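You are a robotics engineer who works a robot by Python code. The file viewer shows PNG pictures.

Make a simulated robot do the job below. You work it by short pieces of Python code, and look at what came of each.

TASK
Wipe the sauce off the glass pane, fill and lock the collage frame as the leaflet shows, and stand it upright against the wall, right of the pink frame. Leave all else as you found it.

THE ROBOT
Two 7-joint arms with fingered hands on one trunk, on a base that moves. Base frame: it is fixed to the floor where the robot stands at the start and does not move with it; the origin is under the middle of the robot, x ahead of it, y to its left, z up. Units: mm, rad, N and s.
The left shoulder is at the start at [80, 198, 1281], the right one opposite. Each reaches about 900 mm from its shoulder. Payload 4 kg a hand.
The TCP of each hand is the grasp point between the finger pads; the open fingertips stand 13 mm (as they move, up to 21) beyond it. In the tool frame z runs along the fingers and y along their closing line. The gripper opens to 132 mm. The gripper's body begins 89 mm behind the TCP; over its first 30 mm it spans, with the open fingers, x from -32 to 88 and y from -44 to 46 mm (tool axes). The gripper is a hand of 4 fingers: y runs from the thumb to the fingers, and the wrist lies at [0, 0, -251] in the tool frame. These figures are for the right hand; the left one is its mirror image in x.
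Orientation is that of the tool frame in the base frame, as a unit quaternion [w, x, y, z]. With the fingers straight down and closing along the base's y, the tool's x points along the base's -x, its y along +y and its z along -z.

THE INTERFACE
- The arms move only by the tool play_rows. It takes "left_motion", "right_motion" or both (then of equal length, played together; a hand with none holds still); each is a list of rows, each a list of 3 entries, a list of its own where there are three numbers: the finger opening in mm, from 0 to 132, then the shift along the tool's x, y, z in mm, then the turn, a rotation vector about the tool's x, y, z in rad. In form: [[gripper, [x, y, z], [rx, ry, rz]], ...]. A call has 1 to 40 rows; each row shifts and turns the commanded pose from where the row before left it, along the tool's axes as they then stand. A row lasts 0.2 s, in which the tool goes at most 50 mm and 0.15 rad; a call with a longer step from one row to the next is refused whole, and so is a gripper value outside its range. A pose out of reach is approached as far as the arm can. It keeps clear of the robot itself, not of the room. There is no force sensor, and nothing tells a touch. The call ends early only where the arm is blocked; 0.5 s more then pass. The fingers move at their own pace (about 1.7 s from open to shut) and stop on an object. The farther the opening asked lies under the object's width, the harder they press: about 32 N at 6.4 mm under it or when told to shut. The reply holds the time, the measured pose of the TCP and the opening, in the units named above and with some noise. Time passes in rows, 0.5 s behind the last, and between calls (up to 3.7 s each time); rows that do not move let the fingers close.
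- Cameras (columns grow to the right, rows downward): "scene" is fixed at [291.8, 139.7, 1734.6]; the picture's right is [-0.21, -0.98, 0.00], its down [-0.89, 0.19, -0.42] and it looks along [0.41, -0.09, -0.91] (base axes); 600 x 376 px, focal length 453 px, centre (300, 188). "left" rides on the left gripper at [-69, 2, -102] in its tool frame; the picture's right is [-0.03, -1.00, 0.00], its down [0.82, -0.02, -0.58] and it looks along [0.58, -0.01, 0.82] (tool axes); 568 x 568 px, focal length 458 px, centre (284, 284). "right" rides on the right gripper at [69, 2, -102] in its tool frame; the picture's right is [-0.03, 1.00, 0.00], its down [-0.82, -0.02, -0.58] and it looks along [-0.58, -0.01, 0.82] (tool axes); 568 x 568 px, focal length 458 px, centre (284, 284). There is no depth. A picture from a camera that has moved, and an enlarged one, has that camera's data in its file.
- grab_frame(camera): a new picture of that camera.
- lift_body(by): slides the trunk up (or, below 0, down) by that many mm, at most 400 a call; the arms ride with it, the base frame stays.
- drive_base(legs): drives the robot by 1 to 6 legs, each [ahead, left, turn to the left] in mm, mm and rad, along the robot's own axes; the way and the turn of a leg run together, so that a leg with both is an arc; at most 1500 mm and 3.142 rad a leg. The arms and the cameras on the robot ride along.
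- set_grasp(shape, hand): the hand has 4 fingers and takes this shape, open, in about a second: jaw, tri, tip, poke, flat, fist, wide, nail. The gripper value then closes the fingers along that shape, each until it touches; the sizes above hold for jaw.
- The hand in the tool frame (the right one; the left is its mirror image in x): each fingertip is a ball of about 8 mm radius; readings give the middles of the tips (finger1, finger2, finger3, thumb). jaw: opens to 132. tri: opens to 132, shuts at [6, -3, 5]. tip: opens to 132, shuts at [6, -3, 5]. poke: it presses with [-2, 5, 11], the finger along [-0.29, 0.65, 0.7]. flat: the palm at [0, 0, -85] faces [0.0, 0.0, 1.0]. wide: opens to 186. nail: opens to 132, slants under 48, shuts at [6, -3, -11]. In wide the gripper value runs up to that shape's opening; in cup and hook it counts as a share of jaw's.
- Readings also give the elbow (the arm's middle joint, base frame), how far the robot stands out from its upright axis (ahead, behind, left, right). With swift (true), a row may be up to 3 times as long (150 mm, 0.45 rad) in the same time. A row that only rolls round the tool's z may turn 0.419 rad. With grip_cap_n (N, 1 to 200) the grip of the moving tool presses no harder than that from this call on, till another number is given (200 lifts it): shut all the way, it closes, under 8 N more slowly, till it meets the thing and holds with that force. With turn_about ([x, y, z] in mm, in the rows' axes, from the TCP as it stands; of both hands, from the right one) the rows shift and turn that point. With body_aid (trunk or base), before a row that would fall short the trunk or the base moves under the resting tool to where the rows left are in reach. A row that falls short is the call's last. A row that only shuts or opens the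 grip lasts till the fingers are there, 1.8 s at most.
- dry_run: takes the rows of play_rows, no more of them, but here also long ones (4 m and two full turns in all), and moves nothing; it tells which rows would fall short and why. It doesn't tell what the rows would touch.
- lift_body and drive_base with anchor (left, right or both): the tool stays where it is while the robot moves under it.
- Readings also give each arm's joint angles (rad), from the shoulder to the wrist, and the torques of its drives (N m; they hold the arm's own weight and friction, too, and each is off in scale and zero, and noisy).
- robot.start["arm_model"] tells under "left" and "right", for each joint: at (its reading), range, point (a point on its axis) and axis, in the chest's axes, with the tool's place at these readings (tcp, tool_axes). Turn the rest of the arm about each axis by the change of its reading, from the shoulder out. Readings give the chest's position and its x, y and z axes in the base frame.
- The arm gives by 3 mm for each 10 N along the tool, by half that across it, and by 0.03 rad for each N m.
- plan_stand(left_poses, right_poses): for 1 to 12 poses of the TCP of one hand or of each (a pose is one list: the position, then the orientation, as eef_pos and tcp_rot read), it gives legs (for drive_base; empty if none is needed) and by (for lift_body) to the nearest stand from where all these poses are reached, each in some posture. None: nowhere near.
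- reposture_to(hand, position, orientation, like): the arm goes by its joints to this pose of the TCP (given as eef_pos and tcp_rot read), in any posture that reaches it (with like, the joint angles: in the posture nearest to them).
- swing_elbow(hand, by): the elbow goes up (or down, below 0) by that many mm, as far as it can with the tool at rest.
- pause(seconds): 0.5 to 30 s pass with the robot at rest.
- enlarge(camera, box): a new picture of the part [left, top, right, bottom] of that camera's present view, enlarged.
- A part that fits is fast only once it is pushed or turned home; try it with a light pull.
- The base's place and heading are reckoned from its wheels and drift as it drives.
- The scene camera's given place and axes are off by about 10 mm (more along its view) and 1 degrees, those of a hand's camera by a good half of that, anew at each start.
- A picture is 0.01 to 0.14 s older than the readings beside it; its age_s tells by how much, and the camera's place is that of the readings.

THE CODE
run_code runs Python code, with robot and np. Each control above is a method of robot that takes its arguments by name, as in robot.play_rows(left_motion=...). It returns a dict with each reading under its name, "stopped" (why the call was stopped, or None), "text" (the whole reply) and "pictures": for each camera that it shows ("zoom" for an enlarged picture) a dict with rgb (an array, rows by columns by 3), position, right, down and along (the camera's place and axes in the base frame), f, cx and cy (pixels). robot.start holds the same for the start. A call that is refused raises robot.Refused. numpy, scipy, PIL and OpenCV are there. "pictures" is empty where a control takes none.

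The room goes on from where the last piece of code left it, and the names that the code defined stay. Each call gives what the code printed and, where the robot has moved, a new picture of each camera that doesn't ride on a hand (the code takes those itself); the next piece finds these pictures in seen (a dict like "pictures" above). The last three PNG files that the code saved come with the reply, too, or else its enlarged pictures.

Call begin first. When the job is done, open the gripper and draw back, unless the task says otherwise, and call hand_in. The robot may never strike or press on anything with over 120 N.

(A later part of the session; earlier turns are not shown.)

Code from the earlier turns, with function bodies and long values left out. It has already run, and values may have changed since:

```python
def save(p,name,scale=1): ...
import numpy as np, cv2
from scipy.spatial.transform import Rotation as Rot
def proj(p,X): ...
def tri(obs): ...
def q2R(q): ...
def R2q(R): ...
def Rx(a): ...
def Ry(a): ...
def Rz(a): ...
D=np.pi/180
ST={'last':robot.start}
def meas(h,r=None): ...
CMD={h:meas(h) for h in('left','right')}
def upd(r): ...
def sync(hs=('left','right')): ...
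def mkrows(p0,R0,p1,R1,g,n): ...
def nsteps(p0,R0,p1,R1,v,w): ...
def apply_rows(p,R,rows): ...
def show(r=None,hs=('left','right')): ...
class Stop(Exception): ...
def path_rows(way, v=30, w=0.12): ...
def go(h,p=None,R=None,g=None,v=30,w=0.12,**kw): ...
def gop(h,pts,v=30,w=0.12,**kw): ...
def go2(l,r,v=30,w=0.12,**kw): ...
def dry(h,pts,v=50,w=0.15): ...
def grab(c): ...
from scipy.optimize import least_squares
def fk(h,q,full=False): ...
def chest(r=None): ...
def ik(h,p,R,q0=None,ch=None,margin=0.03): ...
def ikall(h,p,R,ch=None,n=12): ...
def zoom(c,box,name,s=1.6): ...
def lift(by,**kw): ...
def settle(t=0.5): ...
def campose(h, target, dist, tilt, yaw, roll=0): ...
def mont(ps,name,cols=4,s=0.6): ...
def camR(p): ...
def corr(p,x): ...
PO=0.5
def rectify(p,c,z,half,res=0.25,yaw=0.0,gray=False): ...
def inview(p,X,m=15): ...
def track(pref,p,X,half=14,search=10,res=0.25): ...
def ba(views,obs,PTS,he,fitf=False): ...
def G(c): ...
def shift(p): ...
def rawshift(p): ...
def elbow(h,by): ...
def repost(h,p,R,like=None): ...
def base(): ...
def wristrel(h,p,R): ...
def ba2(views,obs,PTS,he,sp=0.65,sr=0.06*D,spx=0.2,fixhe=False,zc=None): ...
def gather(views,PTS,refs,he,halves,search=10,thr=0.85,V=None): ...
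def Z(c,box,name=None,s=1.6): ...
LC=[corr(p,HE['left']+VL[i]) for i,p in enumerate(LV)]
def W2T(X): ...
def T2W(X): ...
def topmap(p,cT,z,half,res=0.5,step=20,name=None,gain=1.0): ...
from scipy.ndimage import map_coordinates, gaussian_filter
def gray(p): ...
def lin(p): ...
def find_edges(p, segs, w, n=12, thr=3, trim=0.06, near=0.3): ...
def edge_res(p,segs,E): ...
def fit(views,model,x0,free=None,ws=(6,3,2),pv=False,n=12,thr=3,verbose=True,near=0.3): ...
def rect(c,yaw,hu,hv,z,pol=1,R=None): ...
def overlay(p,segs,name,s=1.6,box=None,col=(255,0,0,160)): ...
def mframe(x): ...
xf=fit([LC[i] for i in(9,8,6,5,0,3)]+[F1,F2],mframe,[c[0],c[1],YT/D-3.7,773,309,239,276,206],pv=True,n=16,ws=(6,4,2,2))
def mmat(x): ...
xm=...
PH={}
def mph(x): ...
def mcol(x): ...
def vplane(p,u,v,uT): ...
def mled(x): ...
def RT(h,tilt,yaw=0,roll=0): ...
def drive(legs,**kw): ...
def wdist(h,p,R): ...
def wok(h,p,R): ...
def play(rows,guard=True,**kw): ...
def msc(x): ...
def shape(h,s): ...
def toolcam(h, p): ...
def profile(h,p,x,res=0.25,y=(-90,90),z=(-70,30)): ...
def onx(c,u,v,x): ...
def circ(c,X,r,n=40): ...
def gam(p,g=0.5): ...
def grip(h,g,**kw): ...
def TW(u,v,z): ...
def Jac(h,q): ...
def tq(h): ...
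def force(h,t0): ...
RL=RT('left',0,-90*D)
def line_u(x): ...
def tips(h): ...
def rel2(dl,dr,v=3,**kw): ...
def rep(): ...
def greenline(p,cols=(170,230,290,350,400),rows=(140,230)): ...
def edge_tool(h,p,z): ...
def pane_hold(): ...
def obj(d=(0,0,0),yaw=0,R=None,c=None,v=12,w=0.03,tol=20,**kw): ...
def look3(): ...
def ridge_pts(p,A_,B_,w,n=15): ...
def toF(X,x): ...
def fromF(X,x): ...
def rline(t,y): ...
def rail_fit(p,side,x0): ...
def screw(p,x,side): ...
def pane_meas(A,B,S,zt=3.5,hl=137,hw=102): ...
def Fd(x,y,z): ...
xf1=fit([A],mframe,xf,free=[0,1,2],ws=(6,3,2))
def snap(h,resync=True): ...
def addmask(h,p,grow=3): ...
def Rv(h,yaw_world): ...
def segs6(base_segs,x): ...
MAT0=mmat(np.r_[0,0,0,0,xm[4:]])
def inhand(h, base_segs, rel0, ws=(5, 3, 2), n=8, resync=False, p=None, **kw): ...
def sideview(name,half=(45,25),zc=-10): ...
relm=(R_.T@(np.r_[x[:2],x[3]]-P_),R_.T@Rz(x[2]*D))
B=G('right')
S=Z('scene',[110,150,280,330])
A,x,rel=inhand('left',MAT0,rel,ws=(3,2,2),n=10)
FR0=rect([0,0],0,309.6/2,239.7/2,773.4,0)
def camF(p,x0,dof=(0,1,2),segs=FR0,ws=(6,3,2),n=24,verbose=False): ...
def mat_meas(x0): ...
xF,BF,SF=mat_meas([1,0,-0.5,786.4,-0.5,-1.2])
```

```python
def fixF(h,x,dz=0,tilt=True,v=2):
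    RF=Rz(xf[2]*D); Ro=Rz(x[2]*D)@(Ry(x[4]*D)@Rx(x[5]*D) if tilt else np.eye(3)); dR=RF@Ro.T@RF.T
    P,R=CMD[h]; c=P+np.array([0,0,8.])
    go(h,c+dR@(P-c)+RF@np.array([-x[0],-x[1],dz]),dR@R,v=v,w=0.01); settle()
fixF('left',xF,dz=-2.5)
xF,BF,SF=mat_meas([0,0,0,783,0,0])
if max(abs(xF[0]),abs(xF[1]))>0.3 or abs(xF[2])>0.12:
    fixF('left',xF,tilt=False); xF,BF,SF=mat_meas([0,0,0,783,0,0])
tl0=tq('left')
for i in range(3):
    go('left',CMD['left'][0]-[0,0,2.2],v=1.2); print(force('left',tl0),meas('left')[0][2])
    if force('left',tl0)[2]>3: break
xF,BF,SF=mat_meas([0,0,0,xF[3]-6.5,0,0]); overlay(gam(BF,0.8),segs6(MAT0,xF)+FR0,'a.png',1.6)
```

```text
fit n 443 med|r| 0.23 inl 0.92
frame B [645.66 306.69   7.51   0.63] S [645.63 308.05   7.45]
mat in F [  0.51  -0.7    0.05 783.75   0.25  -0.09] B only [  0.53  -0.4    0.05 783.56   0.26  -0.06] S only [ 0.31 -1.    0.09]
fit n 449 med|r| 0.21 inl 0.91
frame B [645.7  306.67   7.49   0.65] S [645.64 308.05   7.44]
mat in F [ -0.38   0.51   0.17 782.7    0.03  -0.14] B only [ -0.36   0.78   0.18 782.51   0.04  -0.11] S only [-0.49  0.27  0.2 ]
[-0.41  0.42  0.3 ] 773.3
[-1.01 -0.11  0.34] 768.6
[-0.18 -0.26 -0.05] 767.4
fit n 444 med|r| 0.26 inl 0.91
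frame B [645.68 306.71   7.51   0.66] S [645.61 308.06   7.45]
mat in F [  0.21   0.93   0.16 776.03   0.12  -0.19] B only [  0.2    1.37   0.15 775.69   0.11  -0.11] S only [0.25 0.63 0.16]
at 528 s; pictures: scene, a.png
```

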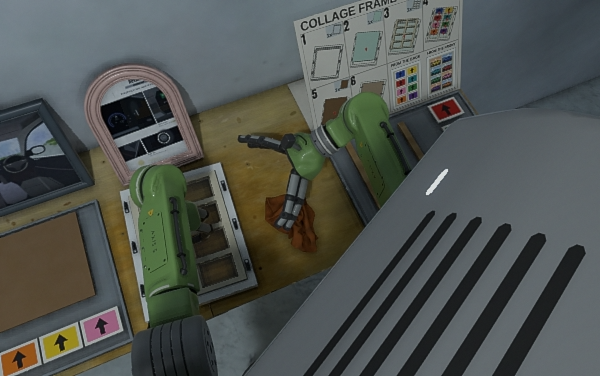

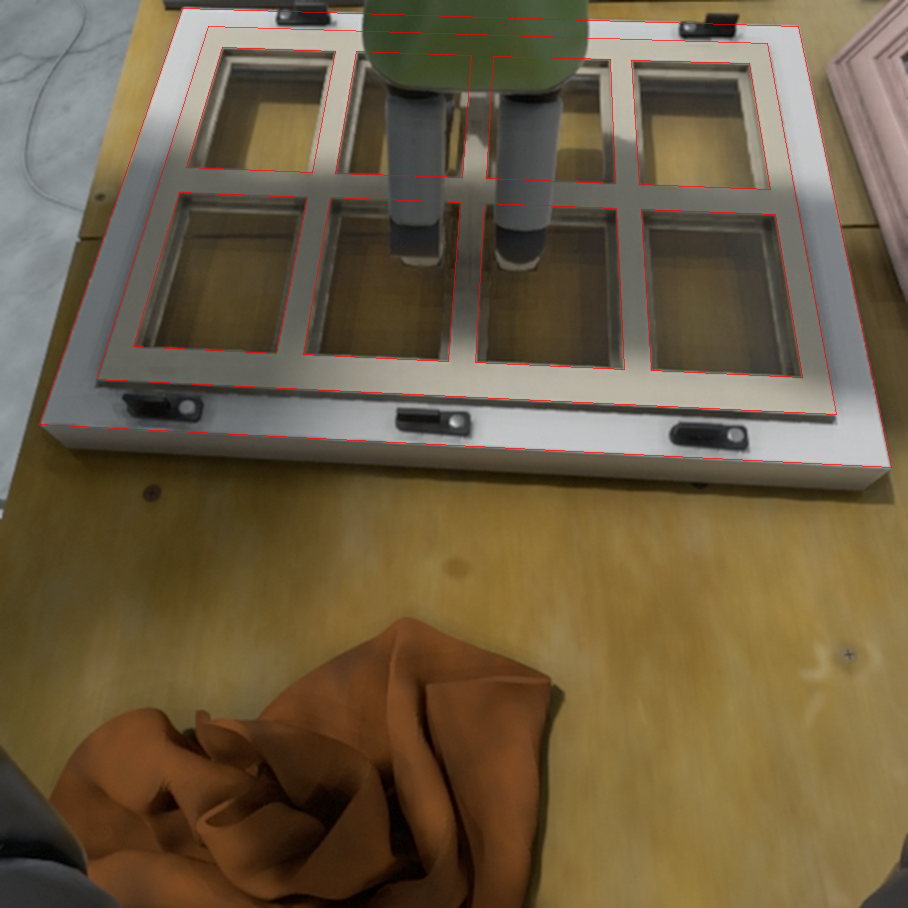

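```python
go('left',CMD['left'][0]+T2W(Fd(0,-0.5,-4.5)),v=1.2); print(force('left',tl0),meas('left')[0][2])
for i in range(5):
    go('left',CMD['left'][0]-[0,0,1.2],v=1.2); f=force('left',tl0); print(f,meas('left')[0][2])
    if f[2]>2: break
xF,BF,SF=mat_meas([0,0,0,768.6,0,0])
grip('left',30)
go('left',CMD['left'][0]+[0,0,20],v=4); go('left',CMD['left'][0]+[0,0,70],v=20); settle()
xF,BF,SF=mat_meas([0,0,0,768.6,0,0]); overlay(gam(BF,0.8),segs6(MAT0,xF)+FR0,'a.png',1.6)
```

```text
[-1.33  0.26  1.07] 763.9
[ 0.8   0.42 -0.63] 762.4
[-2.01  0.4   1.61] 761.4
[-1.75  0.17  1.68] 760.5
[0.31 0.89 0.45] 759.5
[2.04 1.27 1.22] 758.9
fit n 457 med|r| 0.29 inl 0.9
frame B [645.65 306.73   7.5    0.71] S [645.62 308.02   7.45]
mat in F [ -0.33  -0.33  -0.02 766.44   0.1   -0.09] B only [ -0.34   0.14  -0.03 766.07   0.08  -0.02] S only [-0.27 -0.68 -0.03]
fit n 507 med|r| 0.22 inl 0.93
frame B [645.65 306.68   7.48   0.72] S [645.59 308.13   7.44]
mat in F [ -0.73  -0.43   0.02 766.35   0.06  -0.03] B only [ -0.71   0.03  -0.02 765.96   0.04   0.03] S only [-0.9  -0.8   0.07]
at 539 s; pictures: scene, a.png
```

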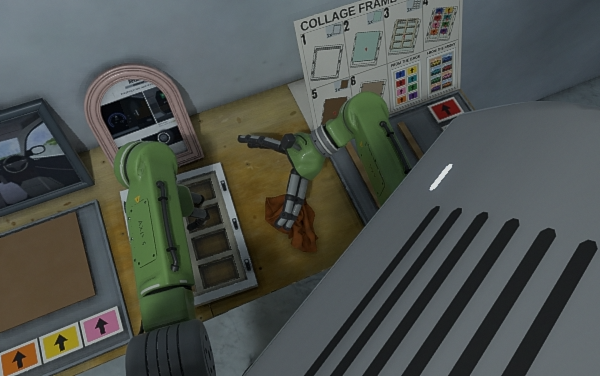

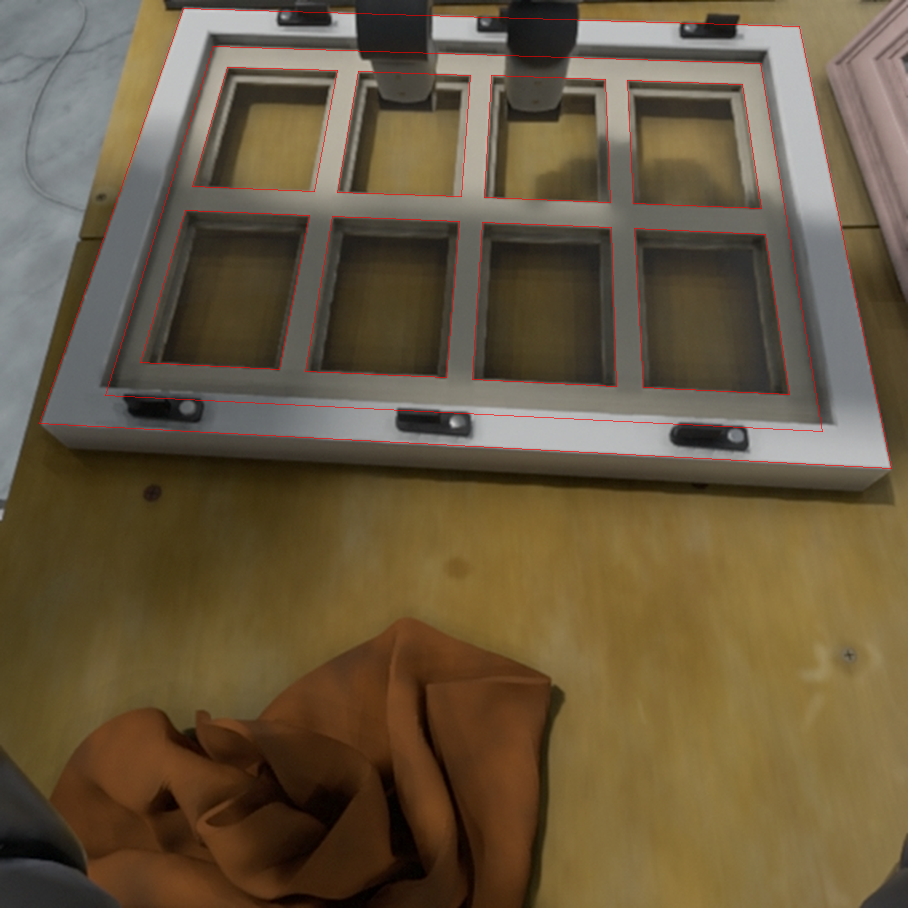

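```python
MATF=xF.copy()
def photo_segs(g):
    L,W,l,w,tip,sh,bs,hw,sw=g; P=lambda a,b:np.array([a,b,0.])
    s=rect([0,0],0,L/2,W/2,0,0); r=3
    s+=[(P(l/2,-w/2+r),P(l/2,w/2-r),-1),(P(l/2-r,w/2),P(-l/2+r,w/2),-1),(P(-l/2,w/2-r),P(-l/2,-w/2+r),-1),(P(-l/2+r,-w/2),P(l/2-r,-w/2),-1)]
    A=[P(tip,0),P(sh,hw),P(sh,sw),P(bs,sw),P(bs,-sw),P(sh,-sw),P(sh,-hw)]
    s+=[(A[i],A[(i+1)%7],0) for i in range(7)]
    return s
g0=[54,78,43.5,66,17.5,-1,-17.5,14,4.7]
x=PH['orange']; xx=fit([LC[i] for i in(11,10,0,1,2,3,5,12)],lambda y:segs6(photo_segs(y[6:]),y[:6]),[x[0],x[1],x[2],x[3],0,0]+g0,free=[0,1,2,3]+list(range(6,15)),ws=(3,2,1.5),n=6,pv=True); print(xx)
overlay(fit.views[2],segs6(photo_segs(xx[6:]),xx[:6]),'a.png',6,box=(60,300,220,420))
PG=xx[6:].copy(); PH0=photo_segs(PG)
go('right',TW(700,-250,900),RT('right',25*D,45*D))
shape('left','jaw')
go('left',[PH['pink'][0],PH['pink'][1],840],RL,g=66); settle()
A=addmask('left',snap('left')); x=fit([A],lambda y:segs6(PH0,y),np.r_[PH['pink'][:4],0,0],free=[0,1,2,3],ws=(8,4,2),n=8); print(x,PH['pink'][:4])
overlay(gam(A,0.8),segs6(PH0,x),'b.png',1.4); show(hs=['left'])
```

```text
fit n 720 med|r| 0.08 inl 1.0
[454.62 657.85  11.59 768.27   0.     0.    54.15  78.2   43.55  65.98  17.44  -1.16 -17.3   14.34   4.84]
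PROBLEM: stopped in row 7 (left hand): the arm was blocked (arm near the robot's body); the commanded pose is now the measured one
[]
left pos [581.3 382.  844.1] err [  93.65 -114.83    4.1 ] rot err [ 1.07 -0.56 51.24] open 51.7 q [0.112, -0.693, 1.581, 0.761, 0.648, -2.009, 1.454] elb [288.3, 285.3, 1110.4]
stopped stopped in row 7 (left hand): the arm was blocked (arm near the robot's body); the commanded pose is now the measured one t 544.3 base [203.7, 57.6, 0.194] chest [205.9, 61.3, 1315.5]
Traceback (most recent call last):
  File "code86", line 16, in <module>
    go('left',[PH['pink'][0],PH['pink'][1],840],RL,g=66); settle()
    ~~^^^^^^^^^^^^^^^^^^^^^^^^^^^^^^^^^^^^^^^^^^^^^^^^^^
  File "code5", line 66, in go
    def go(h,p=None,R=None,g=None,v=30,w=0.12,**kw): return play(path_rows([{h:(p,R,g)}],v,w),**kw)
                                                            ~~~~^^^^^^^^^^^^^^^^^^^^^^^^^^^^^^^^^^^
  File "code36", line 14, in play
    return _play0(rows,**kw)
  File "code20", line 16, in play
    raise Stop(r['stopped'])
Stop: stopped in row 7 (left hand): the arm was blocked (arm near the robot's body); the commanded pose is now the measured one
at 544 s; pictures: scene, a.png
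```

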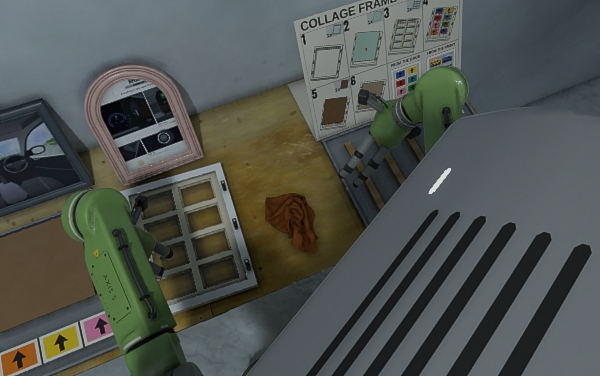

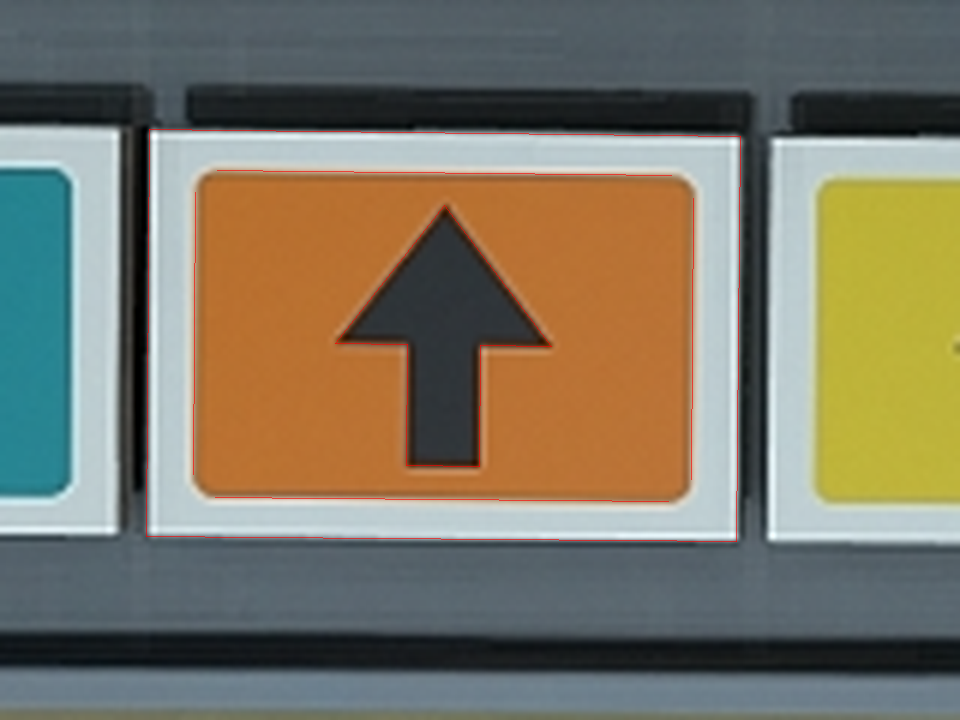

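```python
def wok(h,p,R):
    r,d=wdist(h,p,R); return min(d-400,max(r-368,d-490))
go('left',TW(690,300,850),v=20)
drive([[-65,10,0]])
print(wdist('left',*CMD['left']),wdist('left',np.r_[PH['pink'][:2],840],RL))
go('left',[PH['pink'][0],PH['pink'][1],830],RL,g=66); settle()
A=addmask('left',snap('left')); x=fit([A],lambda y:segs6(PH0,y),np.r_[PH['pink'][:4],0,0],free=[0,1,2,3],ws=(10,4,2),n=8); print(x,PH['pink'][:4])
overlay(gam(A,0.8),segs6(PH0,x),'b.png',1.4); show(hs=['left'])
```

```text
base T [149.75  30.8 ] heading rel -0.4583662361046574
(np.float64(403.083711765591), np.float64(457.10288019614427)) (np.float64(385.7054839480276), np.float64(446.95610566636503))
fit n 117 med|r| 0.09 inl 1.0
[488.3  496.78  11.62 768.8    0.     0.  ] [487.65 496.83  11.62 768.34]
left pos [487.9 496.2 829.9] err [-0.63 -0.13  0.15] rot err [0.03 0.14 0.24] open 65.9 q [0.44, -0.463, 1.34, 0.773, 0.677, -2.025, 0.244] elb [239.5, 316.3, 1093.8]
stopped None t 551.5 base [140.3, 60.5, 0.196] chest [139.1, 58.5, 1323.1]
at 552 s; pictures: scene, b.png
```

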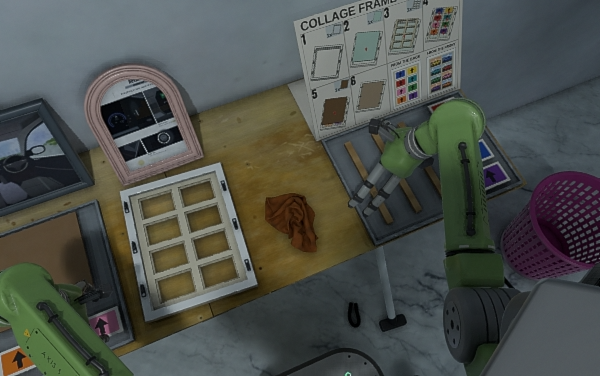

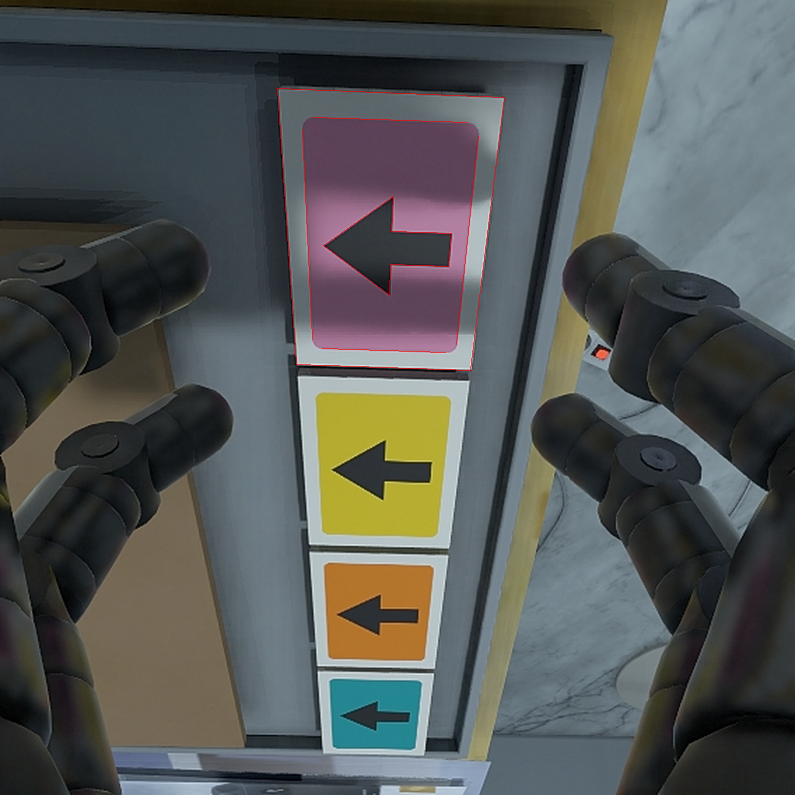

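```python
def fitph(A,x,ws=(6,3,2),free=(0,1,2,3)): return fit([A],lambda y:segs6(PH0,y),x,free=free,ws=ws,n=8,verbose=False)
def pick(h,x,yawoff,width,cap=6,dz=5.3,open_=7):
    R=Rv(h,x[2]*D+yawoff)
    go(h,[x[0],x[1],x[3]+20],R,g=width+open_,v=12); settle()
    A=addmask(h,snap(h)); x=fitph(A,x); R=Rv(h,x[2]*D+yawoff)
    go(h,[x[0],x[1],x[3]+dz],R,v=4); settle()
    A=addmask(h,snap(h)); x=fitph(A,x); d=np.array([x[0],x[1],x[3]+dz])-A['tool'][0]; print('pre-grasp miss',d)
    if np.abs(d).max()>0.7: go(h,CMD[h][0]+0.8*d,v=1); settle()
    t0=tq(h); r=grip(h,0,grip_cap_n=cap); print('open',r[h+'_opening'],'F',force(h,t0))
    A=addmask(h,snap(h,False)); x=fitph(A,x); P_,R_=A['tool']; rel=(R_.T@(np.r_[x[:2],x[3]]-P_),R_.T@Rz(x[2]*D)); print('rel before lift',rel[0])
    go(h,CMD[h][0]+[0,0,8],v=2.5); settle()
    A,x,rel=inhand(h,PH0,rel,ws=(6,3,2),verbose=False); print('lifted',x,'rel',rel[0],ST['last'][h+'_opening'],np.median(np.abs(fit.r)),len(fit.r))
    return A,x,rel
A,x,rel=pick('left',x,-np.pi/2,54)
settle(2); A,x,rel=inhand('left',PH0,rel); print(x,rel[0])
overlay(gam(A,0.8),segs6(PH0,x),'b.png',1.4)
```

```text
pre-grasp miss [-0.6   0.24 -0.64]
open 50.6 F [-0.12 -0.43  0.41]
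rel before lift [ 0.53 -0.45  5.81]
lifted [489.37 497.56  11.96 776.29  -0.36  -1.06] rel [ 0.36 -0.47  5.51] 50.6 0.12920759937848342 110
fit n 110 med|r| 0.13 inl 1.0
[489.38 497.56  11.96 776.28  -0.37  -1.07] [ 0.36 -0.47  5.51]
at 560 s; pictures: scene, b.png
```

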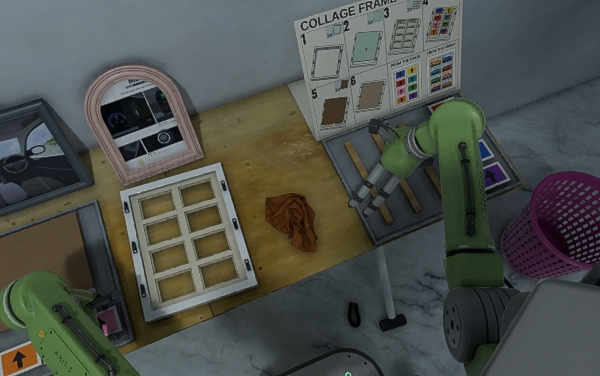

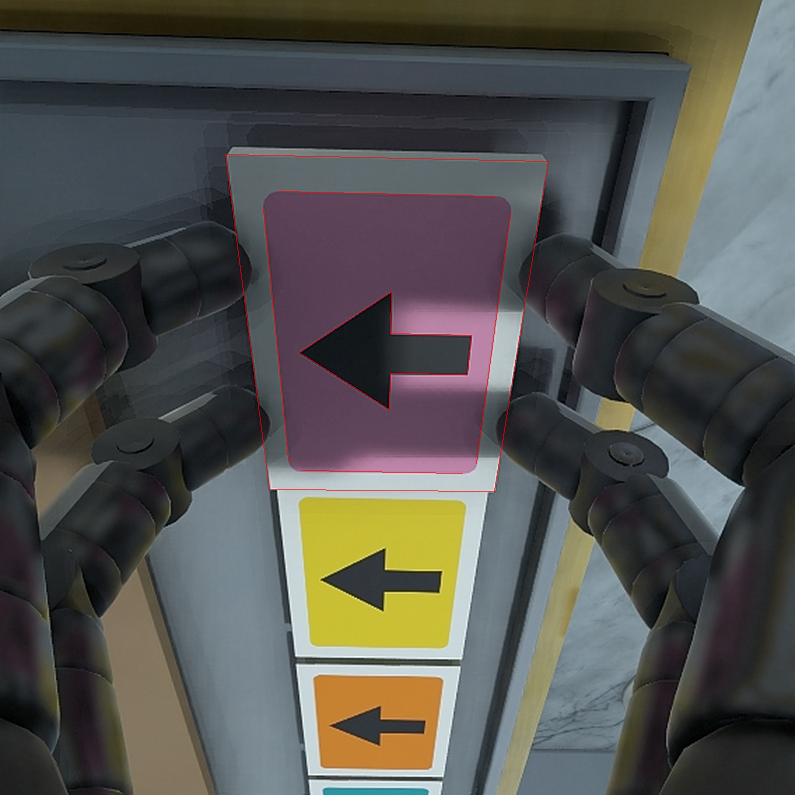

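```python
POCK=dict(blue=(99,47),yellow=(99,-47),red=(33,47),teal=(33,-47),pink=(-33,47),green=(-33,-47),orange=(-99,47),purple=(-99,-47))
FILLED=[]
def matsegs():
    s=[]
    for k,(a,b) in POCK.items():
        if k in FILLED:
            pass
        else: s+=rect([a,b],0,xm[8]/2,xm[9]/2,0,-1)
    return s
def holdmask(h,A,rel):
    P,R=A['tool']; C=[]
    for a in(-1,1):
        for b in(-1,1):
            for z in(0,-5): C.append(P+R@(rel[0]+rel[1]@np.array([a*28.2,b*40.2,z])))
    m=A['mask'].copy(); cv2.fillConvexPoly(m,cv2.convexHull(proj(A,np.array(C)).astype(np.int32)),1); m=cv2.dilate(m,np.ones((5,5),np.uint8))
    q=dict(A); q['mask']=m; return q
MW=np.array([*fromF([MATF[0],MATF[1],0],xf)[:2],xf[2],766.4,0,0])   # mat pose in base frame
def measure_place(h,name,rel,ws=(5,3,2),free=(0,1,2,3)):
    global MW
    A,x,rel=inhand(h,PH0,rel,ws=(3,2),resync=True,verbose=False); Am=holdmask(h,A,rel); sg=matsegs()
    MW=fit([Am],lambda y:segs6(sg,y),MW,free=free,ws=ws,n=14,verbose=False)
    tgt=fromF([*POCK[name],0],MW); e=toF([x[0],x[1],0],MW)[:2]-np.array(POCK[name])
    print('n',len(fit.r),'res %.2f'%np.median(np.abs(fit.r)),'inl %.2f'%(np.abs(fit.r)<1).mean(),'mat',MW[:4],'| photo err',e,'yaw %.2f'%(x[2]-MW[2]),'top above mat %.1f'%(x[3]-MW[3]),'tilt',x[4:6])
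    return Am,x,rel,e
def move_photo(h,rel,name,height,v=4,off=(0,0)):
    Ro=Rz(MW[2]*D); t=fromF([POCK[name][0]+off[0],POCK[name][1]+off[1],MW[3]+height],MW); R=Ro@rel[1].T
    go(h,t-R@rel[0],R,v=v,w=0.08); settle()
go('left',CMD['left'][0]+[0,0,40],v=10)
move_photo('left',rel,'pink',45,v=25)
Am,x,rel,e=measure_place('left','pink',rel,ws=(8,4,2))
move_photo('left',rel,'pink',16,v=8)
Am,x,rel,e=measure_place('left','pink',rel)
overlay(gam(Am,0.8),segs6(PH0,x)+segs6(matsegs(),MW),'b.png',1.5)
```

```text
n 85 res 0.17 inl 1.00 mat [645.78 306.89   7.38 766.85] | photo err [0.84 0.4 ] yaw 0.38 top above mat 43.3 tilt [-0.05  0.67]
n 70 res 0.18 inl 1.00 mat [646.23 307.23   7.39 766.67] | photo err [-0.52  1.2 ] yaw -0.12 top above mat 15.6 tilt [-0.26  0.1 ]
at 566 s; pictures: scene, b.png
```

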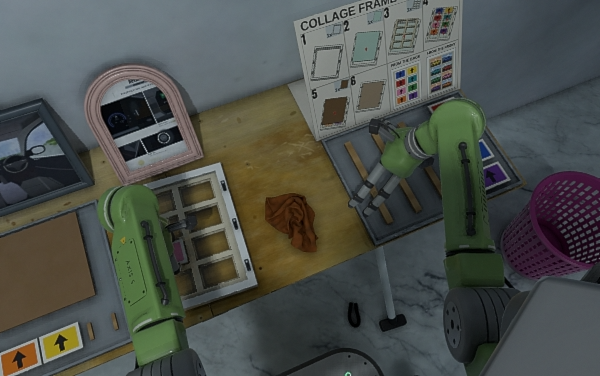

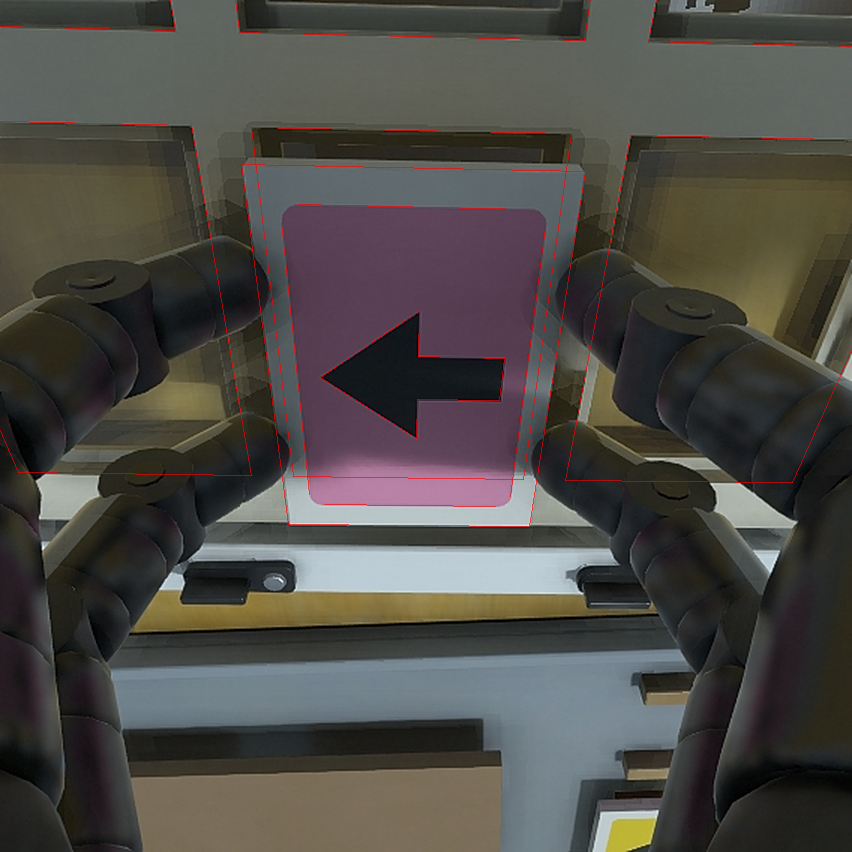

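```python
def servo(h,name,rel,height,tol=0.3,it=8):
    for i in range(it):
        Am,x,rel,e=measure_place(h,name,rel,ws=(4,2))
        eyaw=x[2]-MW[2]; ez=x[3]-MW[3]-height
        if np.abs(e).max()<tol and abs(eyaw)<0.3 and abs(ez)<0.8: return Am,x,rel,True
        g=1.0 if i==0 else 0.7
        P,R=CMD[h]; go(h,P-g*Rz(MW[2]*D)@np.array([e[0],e[1],ez if abs(ez)>0.4 else 0]),Rz(-g*eyaw*D if abs(eyaw)>0.15 else 0)@R,v=2,w=0.02); settle()
    return Am,x,rel,False
def release(h,name,width,more=4):
    grip(h,width+more); A=addmask(h,snap(h))
    x=fit([A],lambda y:segs6(PH0[4:],y),np.r_[fromF([*POCK[name],0],MW)[:2],MW[2],MW[3],0,0],ws=(8,4,2),n=8,verbose=False)
    sg=matsegs(); print('after release: err',toF([x[0],x[1],0],MW)[:2]-np.array(POCK[name]),'yaw %.2f'%(x[2]-MW[2]),'top above mat %.2f'%(x[3]-MW[3]),'tilt',x[4:6],'res %.2f'%np.median(np.abs(fit.r)))
    go(h,CMD[h][0]+[0,0,15],v=5); go(h,CMD[h][0]+[0,0,35],v=15); settle()
    return A,x
move_photo('left',rel,'pink',9,v=4)
Am,x,rel,ok=servo('left','pink',rel,8.2); print(ok)
if ok:
    A,x=release('left','pink',54); overlay(gam(A,0.8),segs6(PH0,x),'a.png',1.4); save(gam(G('left'),0.8),'b.png',1.4)
```

```text
n 36 res 0.15 inl 1.00 mat [645.65 307.52   7.51 767.44] | photo err [-0.32  0.7 ] yaw -0.14 top above mat 9.0 tilt [-0.07 -0.54]
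n 54 res 0.19 inl 1.00 mat [645.3  307.26   7.49 767.98] | photo err [ 0.39 -0.99] yaw -0.18 top above mat 8.8 tilt [-0.3  -0.56]
n 54 res 0.19 inl 1.00 mat [645.7  306.39   7.43 767.55] | photo err [-0.29 -0.63] yaw -0.11 top above mat 8.8 tilt [-0.29 -0.59]
n 53 res 0.16 inl 1.00 mat [645.34 306.52   7.39 766.46] | photo err [ 0.06 -0.27] yaw -0.32 top above mat 8.4 tilt [-1.03 -0.81]
n 53 res 0.17 inl 1.00 mat [646.3  306.45   7.42 767.41] | photo err [ 0.12 -0.47] yaw 0.01 top above mat 8.5 tilt [-0.78 -0.74]
n 61 res 0.17 inl 1.00 mat [645.79 307.24   7.35 767.3 ] | photo err [ 0.36 -0.03] yaw -0.02 top above mat 8.5 tilt [-0.88 -0.85]
n 60 res 0.18 inl 1.00 mat [645.79 307.22   7.34 767.31] | photo err [ 0.36 -0.02] yaw -0.01 top above mat 8.5 tilt [-0.89 -0.84]
n 66 res 0.20 inl 1.00 mat [644.87 307.1    7.36 768.06] | photo err [0.27 0.61] yaw 0.04 top above mat 8.6 tilt [-0.85 -0.73]
False
at 575 s; pictures: scene
```

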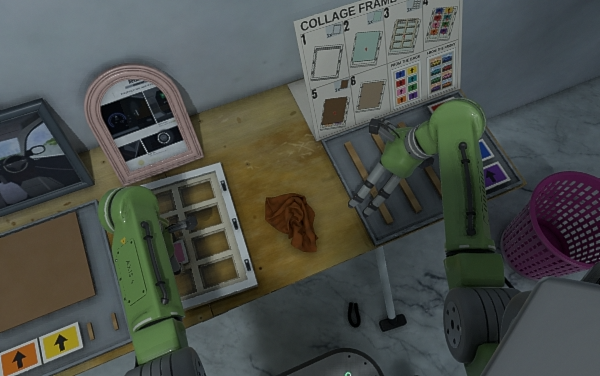

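```python
go('left',CMD['left'][0]+[0,0,2.5],v=2); settle()
Am,x,rel,ok=servo('left','pink',rel,9.6,tol=0.35); print(ok)
if ok:
    A,x=release('left','pink',54); overlay(gam(A,0.8),segs6(PH0,x),'a.png',1.4); save(gam(G('left'),0.8),'b.png',1.4)
```

```text
n 66 res 0.14 inl 1.00 mat [645.65 306.91   7.49 767.86] | photo err [-0.85  0.71] yaw 0.30 top above mat 9.0 tilt [-0.46 -0.43]
n 62 res 0.12 inl 0.98 mat [644.79 306.58   7.59 767.26] | photo err [ 2.06 -0.39] yaw 0.29 top above mat 10.6 tilt [-0.45 -0.49]
n 58 res 0.16 inl 1.00 mat [645.98 305.9    7.42 773.24] | photo err [-0.05  1.36] yaw -0.22 top above mat 3.9 tilt [-0.35 -0.4 ]
n 64 res 0.22 inl 1.00 mat [645.35 306.02   7.43 774.39] | photo err [-1.21  1.09] yaw -0.15 top above mat 6.9 tilt [-0.33 -0.37]
n 36 res 0.16 inl 1.00 mat [645.21 306.06   7.44 774.97] | photo err [-0.83 -0.86] yaw -0.20 top above mat 7.9 tilt [-0.29 -0.54]
n 34 res 0.08 inl 1.00 mat [646.18 306.69   7.38 767.38] | photo err [ 0.33 -0.73] yaw 0.31 top above mat 15.3 tilt [-0.24 -0.51]
n 72 res 0.16 inl 0.99 mat [645.66 306.86   7.38 767.87] | photo err [ 0.25 -0.49] yaw 0.33 top above mat 13.0 tilt [-0.37 -0.43]
n 54 res 0.15 inl 1.00 mat [645.01 306.54   7.44 767.21] | photo err [-1.35 -0.62] yaw -0.22 top above mat 10.0 tilt [-0.24 -0.45]
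False
at 585 s; pictures: scene
```

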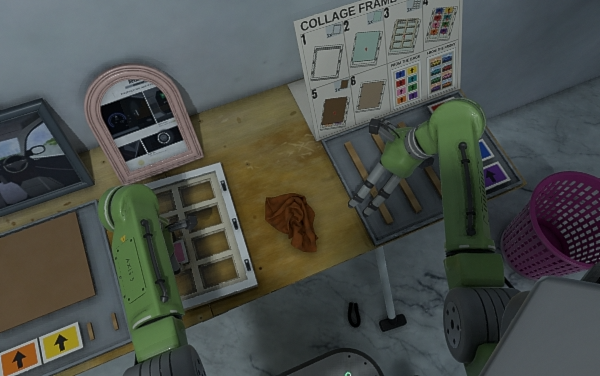

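```python
def coarse(p,segs_fn,x,rng=3.0,zs=(-1.2,0,1.2),n=14,step=0.4):
    I=lin(p).mean(-1); I=np.log(I+20); gy,gx=np.gradient(gaussian_filter(I,0.8)); sg=segs_fn(x); X=[];N=[];Pl=[]
    for A_,B_,pol in sg:
        Xs=A_[None]+np.linspace(0.08,0.92,n)[:,None]*(B_-A_)[None]
        if np.min((Xs-p['position'])@p['along'])<20: continue
        uv=proj(p,Xs); d=uv[-1]-uv[0]; d/=np.linalg.norm(d)
        for a,c in zip(Xs,uv):
            if 10<c[0]<558 and 10<c[1]<558 and not p['mask'][int(c[1]),int(c[0])]: X.append(a);N.append([d[1],-d[0]]);Pl.append(pol)
    X=np.array(X);N=np.array(N);Pl=np.array(Pl); best=(-1,None)
    for dz in zs:
        for dx in np.arange(-rng,rng+.01,step):
            for dy in np.arange(-rng,rng+.01,step):
                uv=proj(p,X+[dx,dy,dz])-PO; g=map_coordinates(gx,uv[:,::-1].T,order=1)*N[:,0]+map_coordinates(gy,uv[:,::-1].T,order=1)*N[:,1]
                g=np.where(Pl==0,np.abs(g),g*Pl); s=np.sqrt(np.clip(g,0,0.12)).sum()*(1-0.004*(dx*dx+dy*dy))
                if s>best[0]: best=(s,(dx,dy,dz))
    x=x.copy(); x[0]+=best[1][0];x[1]+=best[1][1];x[3]+=best[1][2]; return x
def matsegs():
    s=[]
    for k,(a,b) in POCK.items():
        if k in FILLED: s+=segs6(PH0[4:],[a+FILLED[k][0],b+FILLED[k][1],FILLED[k][2],FILLED[k][3],0,0])
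        else: s+=rect([a,b],0,xm[8]/2,xm[9]/2,0,-1)
    s+=rect(-MATF[:2],-MATF[2]*D,309.6/2,239.7/2,773.4-MATF[3],1)
    return s
FILLED={}
def fitprior(Am,sg,x0,z0=767.0,sz=0.8):
    x=x0.copy()
    for w in(2.5,2,1.5):
        S_=segs6(sg,x); E=find_edges(Am,S_,w,18,2.5)
        def f(y):
            xx=np.r_[y,0,0]; return np.r_[edge_res(Am,segs6(sg,xx),E)/0.5,(y[3]-z0)/sz,(y[2]-x0[2])/0.5,(y[:2]-x0[:2])/2]
        s=least_squares(f,x[:4],loss='cauchy',f_scale=1.5,x_scale='jac'); x[:4]=s.x
    fit.r=s.fun[:len(E)]*0.5; return x
def measure_place(h,name,rel,rng=3.0,**kw):
    global MW
    A,x,rel=inhand(h,PH0,rel,ws=(3,2),resync=True,verbose=False); Am=holdmask(h,A,rel); sg=matsegs()
    M0=MW.copy(); M0[3]=767.0; M0=coarse(Am,lambda y:segs6(sg,y),M0,rng); MW=fitprior(Am,sg,M0)
    e=toF([x[0],x[1],0],MW)[:2]-np.array(POCK[name])
    print('n',len(fit.r),'res %.2f'%np.median(np.abs(fit.r)),'inl %.2f'%(np.abs(fit.r)<1).mean(),'mat',MW[:4],'| err',e,'yaw %.2f'%(x[2]-MW[2]),'h %.1f'%(x[3]-MW[3]),'tilt',x[4:6])
    return Am,x,rel,e
def servo(h,name,rel,height,tol=0.35,it=12):
    for i in range(it):
        Am,x,rel,e=measure_place(h,name,rel)
        eyaw=x[2]-MW[2]; ez=x[3]-MW[3]-height
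        worst=max(abs(e[0])+abs(eyaw)*D*39*0.5,abs(e[1])+abs(eyaw)*D*27*0.5)
        if worst<tol+0.1 and -0.9<ez<1.2: return Am,x,rel,True
        g=0.65; P,R=CMD[h]
        go(h,P-Rz(MW[2]*D)@np.array([g*e[0],g*e[1],0.8*ez if (ez<-0.6 or ez>1.0) else 0]),Rz(-0.7*eyaw*D if abs(eyaw)>0.4 else 0)@R,v=2,w=0.02); settle()
    return Am,x,rel,False
Am,x,rel,ok=servo('left','pink',rel,9.6); print(ok)
overlay(gam(Am,0.8),segs6(PH0,x)+segs6(matsegs(),MW),'c.png',1.5)
```

```text
n 93 res 0.21 inl 1.00 mat [646.07 306.6    7.41 767.52] | err [0.31 0.18] yaw -0.18 h 9.6 tilt [-0.19 -0.46]
True
at 585 s; pictures: c.png
```

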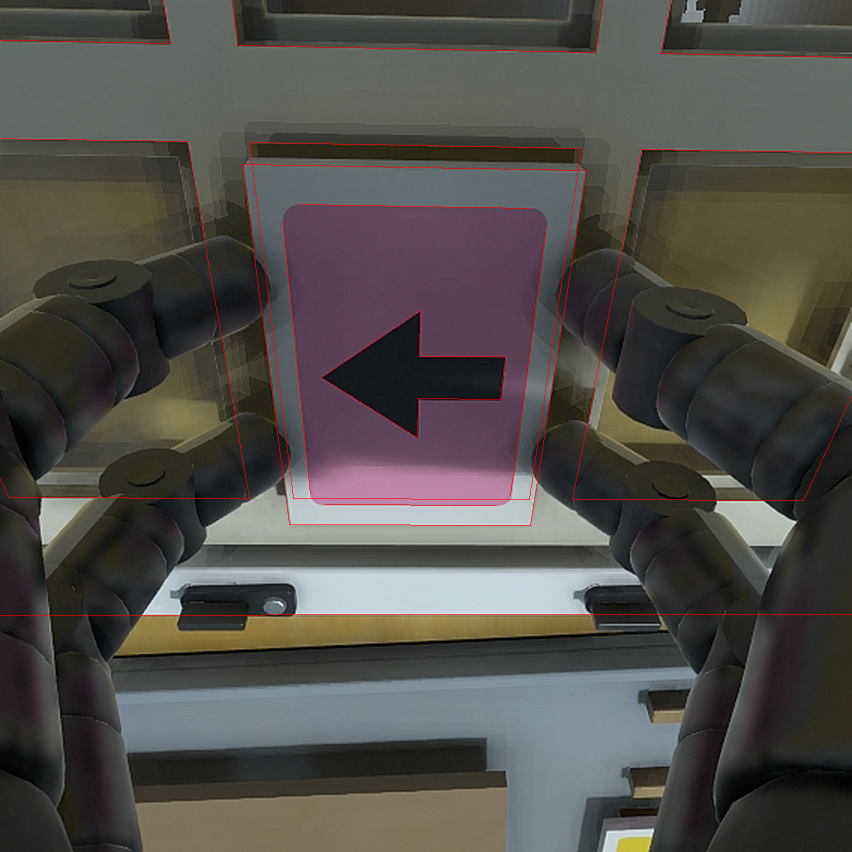

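```python
def release(h,name,width,more=4):
    grip(h,width+more)
    go(h,CMD[h][0]+[0,0,12],v=5); go(h,CMD[h][0]+[0,0,25],v=15); settle()
    return check(h,name)
def check(h,name):
    global MW
    A=addmask(h,snap(h)); FILLED.pop(name,None)
    sg=[s for s in matsegs() if np.abs((s[0]+s[1])[:2]/2-POCK[name]).max()>41 or abs(((s[0]+s[1])/2)[0]-POCK[name][0])>29]
    M0=MW.copy(); M0[3]=767; MW=fitprior(A,sg,coarse(A,lambda y:segs6(sg,y),M0))
    x=np.r_[fromF([*POCK[name],0],MW)[:2],MW[2],MW[3]+1,0,0]; x=coarse(A,lambda y:segs6(PH0[4:],y),x,rng=4,zs=(-1,1,3),n=6)
    x=fit([A],lambda y:segs6(PH0[4:],y),x,ws=(5,3,2),n=10,verbose=False)
    e=toF([x[0],x[1],0],MW)[:2]-np.array(POCK[name])
    print(name,'lies: err',e,'yaw %.2f'%(x[2]-MW[2]),'top above mat %.2f'%(x[3]-MW[3]),'tilt',x[4:6],'res %.2f'%np.median(np.abs(fit.r)),len(fit.r))
    FILLED[name]=(e[0],e[1],x[2]-MW[2],x[3]-MW[3]); return A,x
A,x=release('left','pink',54); save(gam(A,0.8),'a.png',1.5)
```

```text
pink lies: err [0.18 1.01] yaw -0.34 top above mat 2.33 tilt [0.33 3.56] res 0.09 110
at 589 s; pictures: scene, a.png
```

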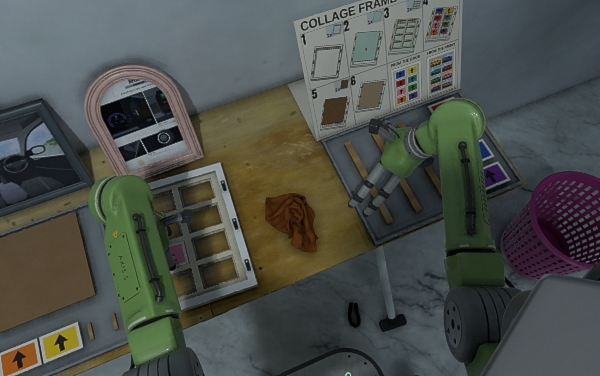

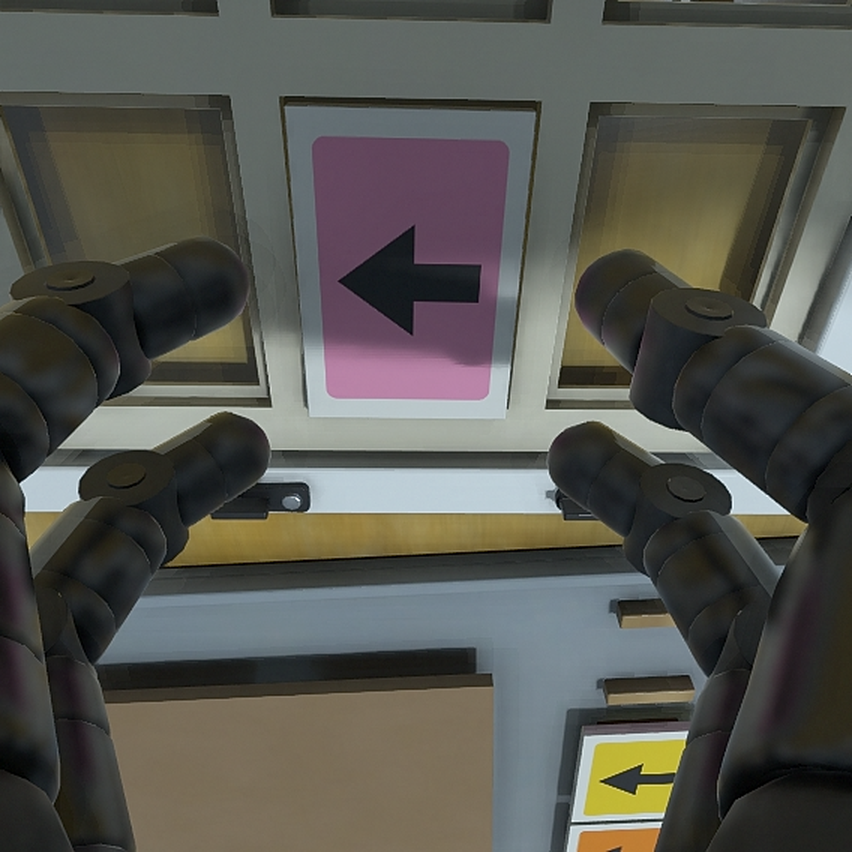

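```python
def nudge(h,name,x,drag,at=(0,0),g=16,F=1.5):
    # fingertips touch the photo's top, then drag (in mat axes)
    R=Rv(h,MW[2]*D+(-np.pi/2 if h=='left' else np.pi/2)) if nudge.R is None else nudge.R
    grip(h,g); c=fromF([POCK[name][0]+at[0],POCK[name][1]+at[1],0],MW)
    tipsW=[c+R@np.array([a*18,b*(g/2+8),0]) for a in(-1,1) for b in(-1,1)]
    Ro=Rz(x[2]*D)@Ry(x[4]*D)@Rx(x[5]*D); nrm=Ro[:,2]; top=max(x[3]-(nrm[:2]@(t[:2]-x[:2]))/nrm[2] for t in tipsW)
    go(h,[c[0],c[1],top+13+3],R,v=8); settle(); t0=tq(h)
    for i in range(8):
        go(h,CMD[h][0]-[0,0,0.9],v=1); f=force(h,t0)
        if f[2]>F and i>=1: break
    print('touch',i,f)
    go(h,CMD[h][0]+Rz(MW[2]*D)@np.array([drag[0],drag[1],-0.5]),v=1); print(force(h,t0))
    go(h,CMD[h][0]-[0,0,1.5],v=1); print(force(h,t0))
    go(h,CMD[h][0]+[0,0,12],v=5); go(h,CMD[h][0]+[0,0,30],g=70,v=15); grip(h,70)
    return check(h,name)
nudge.R=None
A,x=nudge('left','pink',x,(0,-3.5),at=(0,10)); save(gam(A,0.8),'a.png',1.5)
```

```text
touch 1 [-2.94 -1.69  3.74]
[-2.12  0.28  2.9 ]
[-1.4  -0.59  4.09]
pink lies: err [0.18 0.97] yaw -0.32 top above mat 2.30 tilt [0.33 3.42] res 0.08 110
at 599 s; pictures: scene, a.png
```

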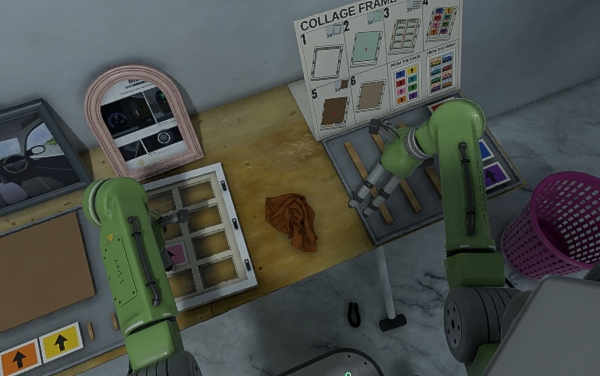

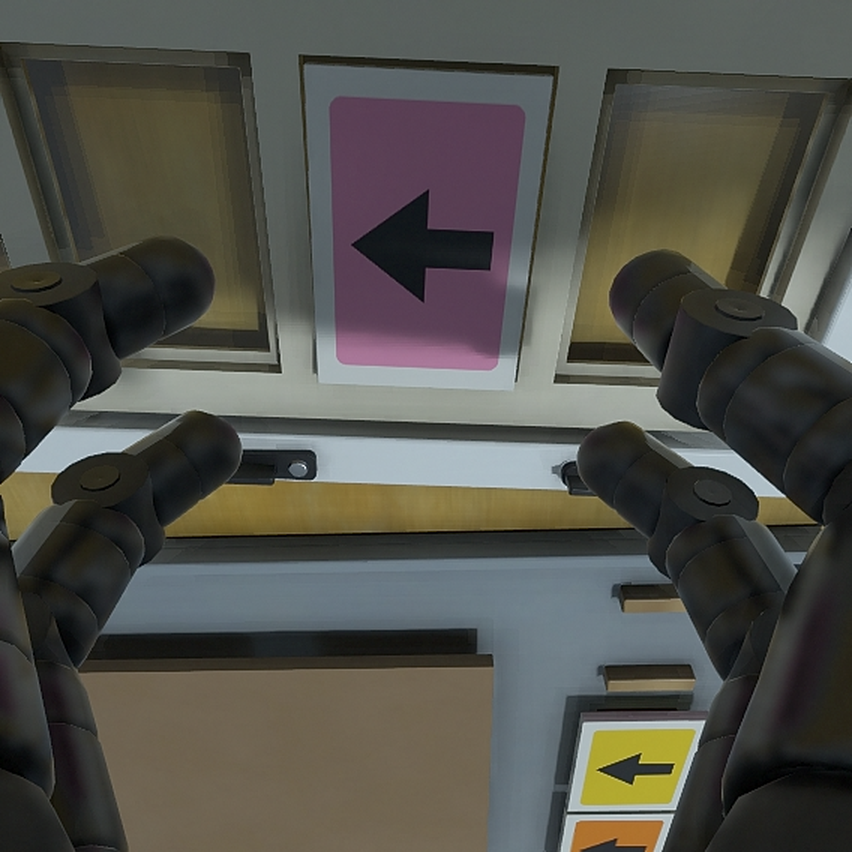

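```python
def edgepush(h,name,side,dist=5,g=16,tilt=18*D,hz=1.5,start=3.0,F=5):
    # side: unit vector in mat axes pointing from photo centre to the raised edge (along y); the outer row of tips pushes inward
    Rm=Rz(MW[2]*D); s=Rm@np.array([side[0],side[1],0.]); half=39 if side[1] else 27
    yaw=MW[2]*D+((-np.pi/2 if h=='left' else np.pi/2) if side[1] else 0)
    R=Rot.from_rotvec(np.cross([0,0,1],s)*tilt).as_matrix()@Rv(h,yaw)
    rows=[np.array([a*18,0,5.]) for a in(-1,1)]; t=min(rows,key=lambda r:(R@r)[2]); assert (R@t)[:2]@s[:2]>0
    ball=fromF([POCK[name][0],POCK[name][1],MW[3]+8+hz],MW)+s*(half+1+6.8+start)
    grip(h,g); go(h,ball-R@t+[0,0,22],R,v=10); settle()
    A=addmask(h,snap(h))
    go(h,ball-R@t,R,v=4); settle(); t0=tq(h); ims=[gam(G(h),0.8)]
    for i in range(int((dist+start)/2)):
        go(h,CMD[h][0]-s*2,v=1); f=force(h,t0); print(f)
        if f@W2T(s)>F: break
    ims.append(gam(G(h),0.8)); mont(ims,'b.png',2,1.1)
    go(h,CMD[h][0]+[0,0,12],v=5); go(h,np.r_[fromF([*POCK[name],0],MW)[:2],MW[3]+50],Rv(h,yaw),g=70,v=15); grip(h,70)
    return check(h,name)
A,x=edgepush('left','pink',(0,1),start=1.0,dist=7); save(gam(A,0.8),'a.png',1.5)
```

```text
[0.01 1.27 1.39]
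[ 2.44  0.68 -2.13]
[ 1.72  1.55 -1.15]
[ 3.53  1.14 -2.92]
pink lies: err [ 0.12 -0.36] yaw 0.50 top above mat -0.18 tilt [ 0.27 -0.17] res 0.10 110
at 612 s; pictures: scene, b.png, a.png
```

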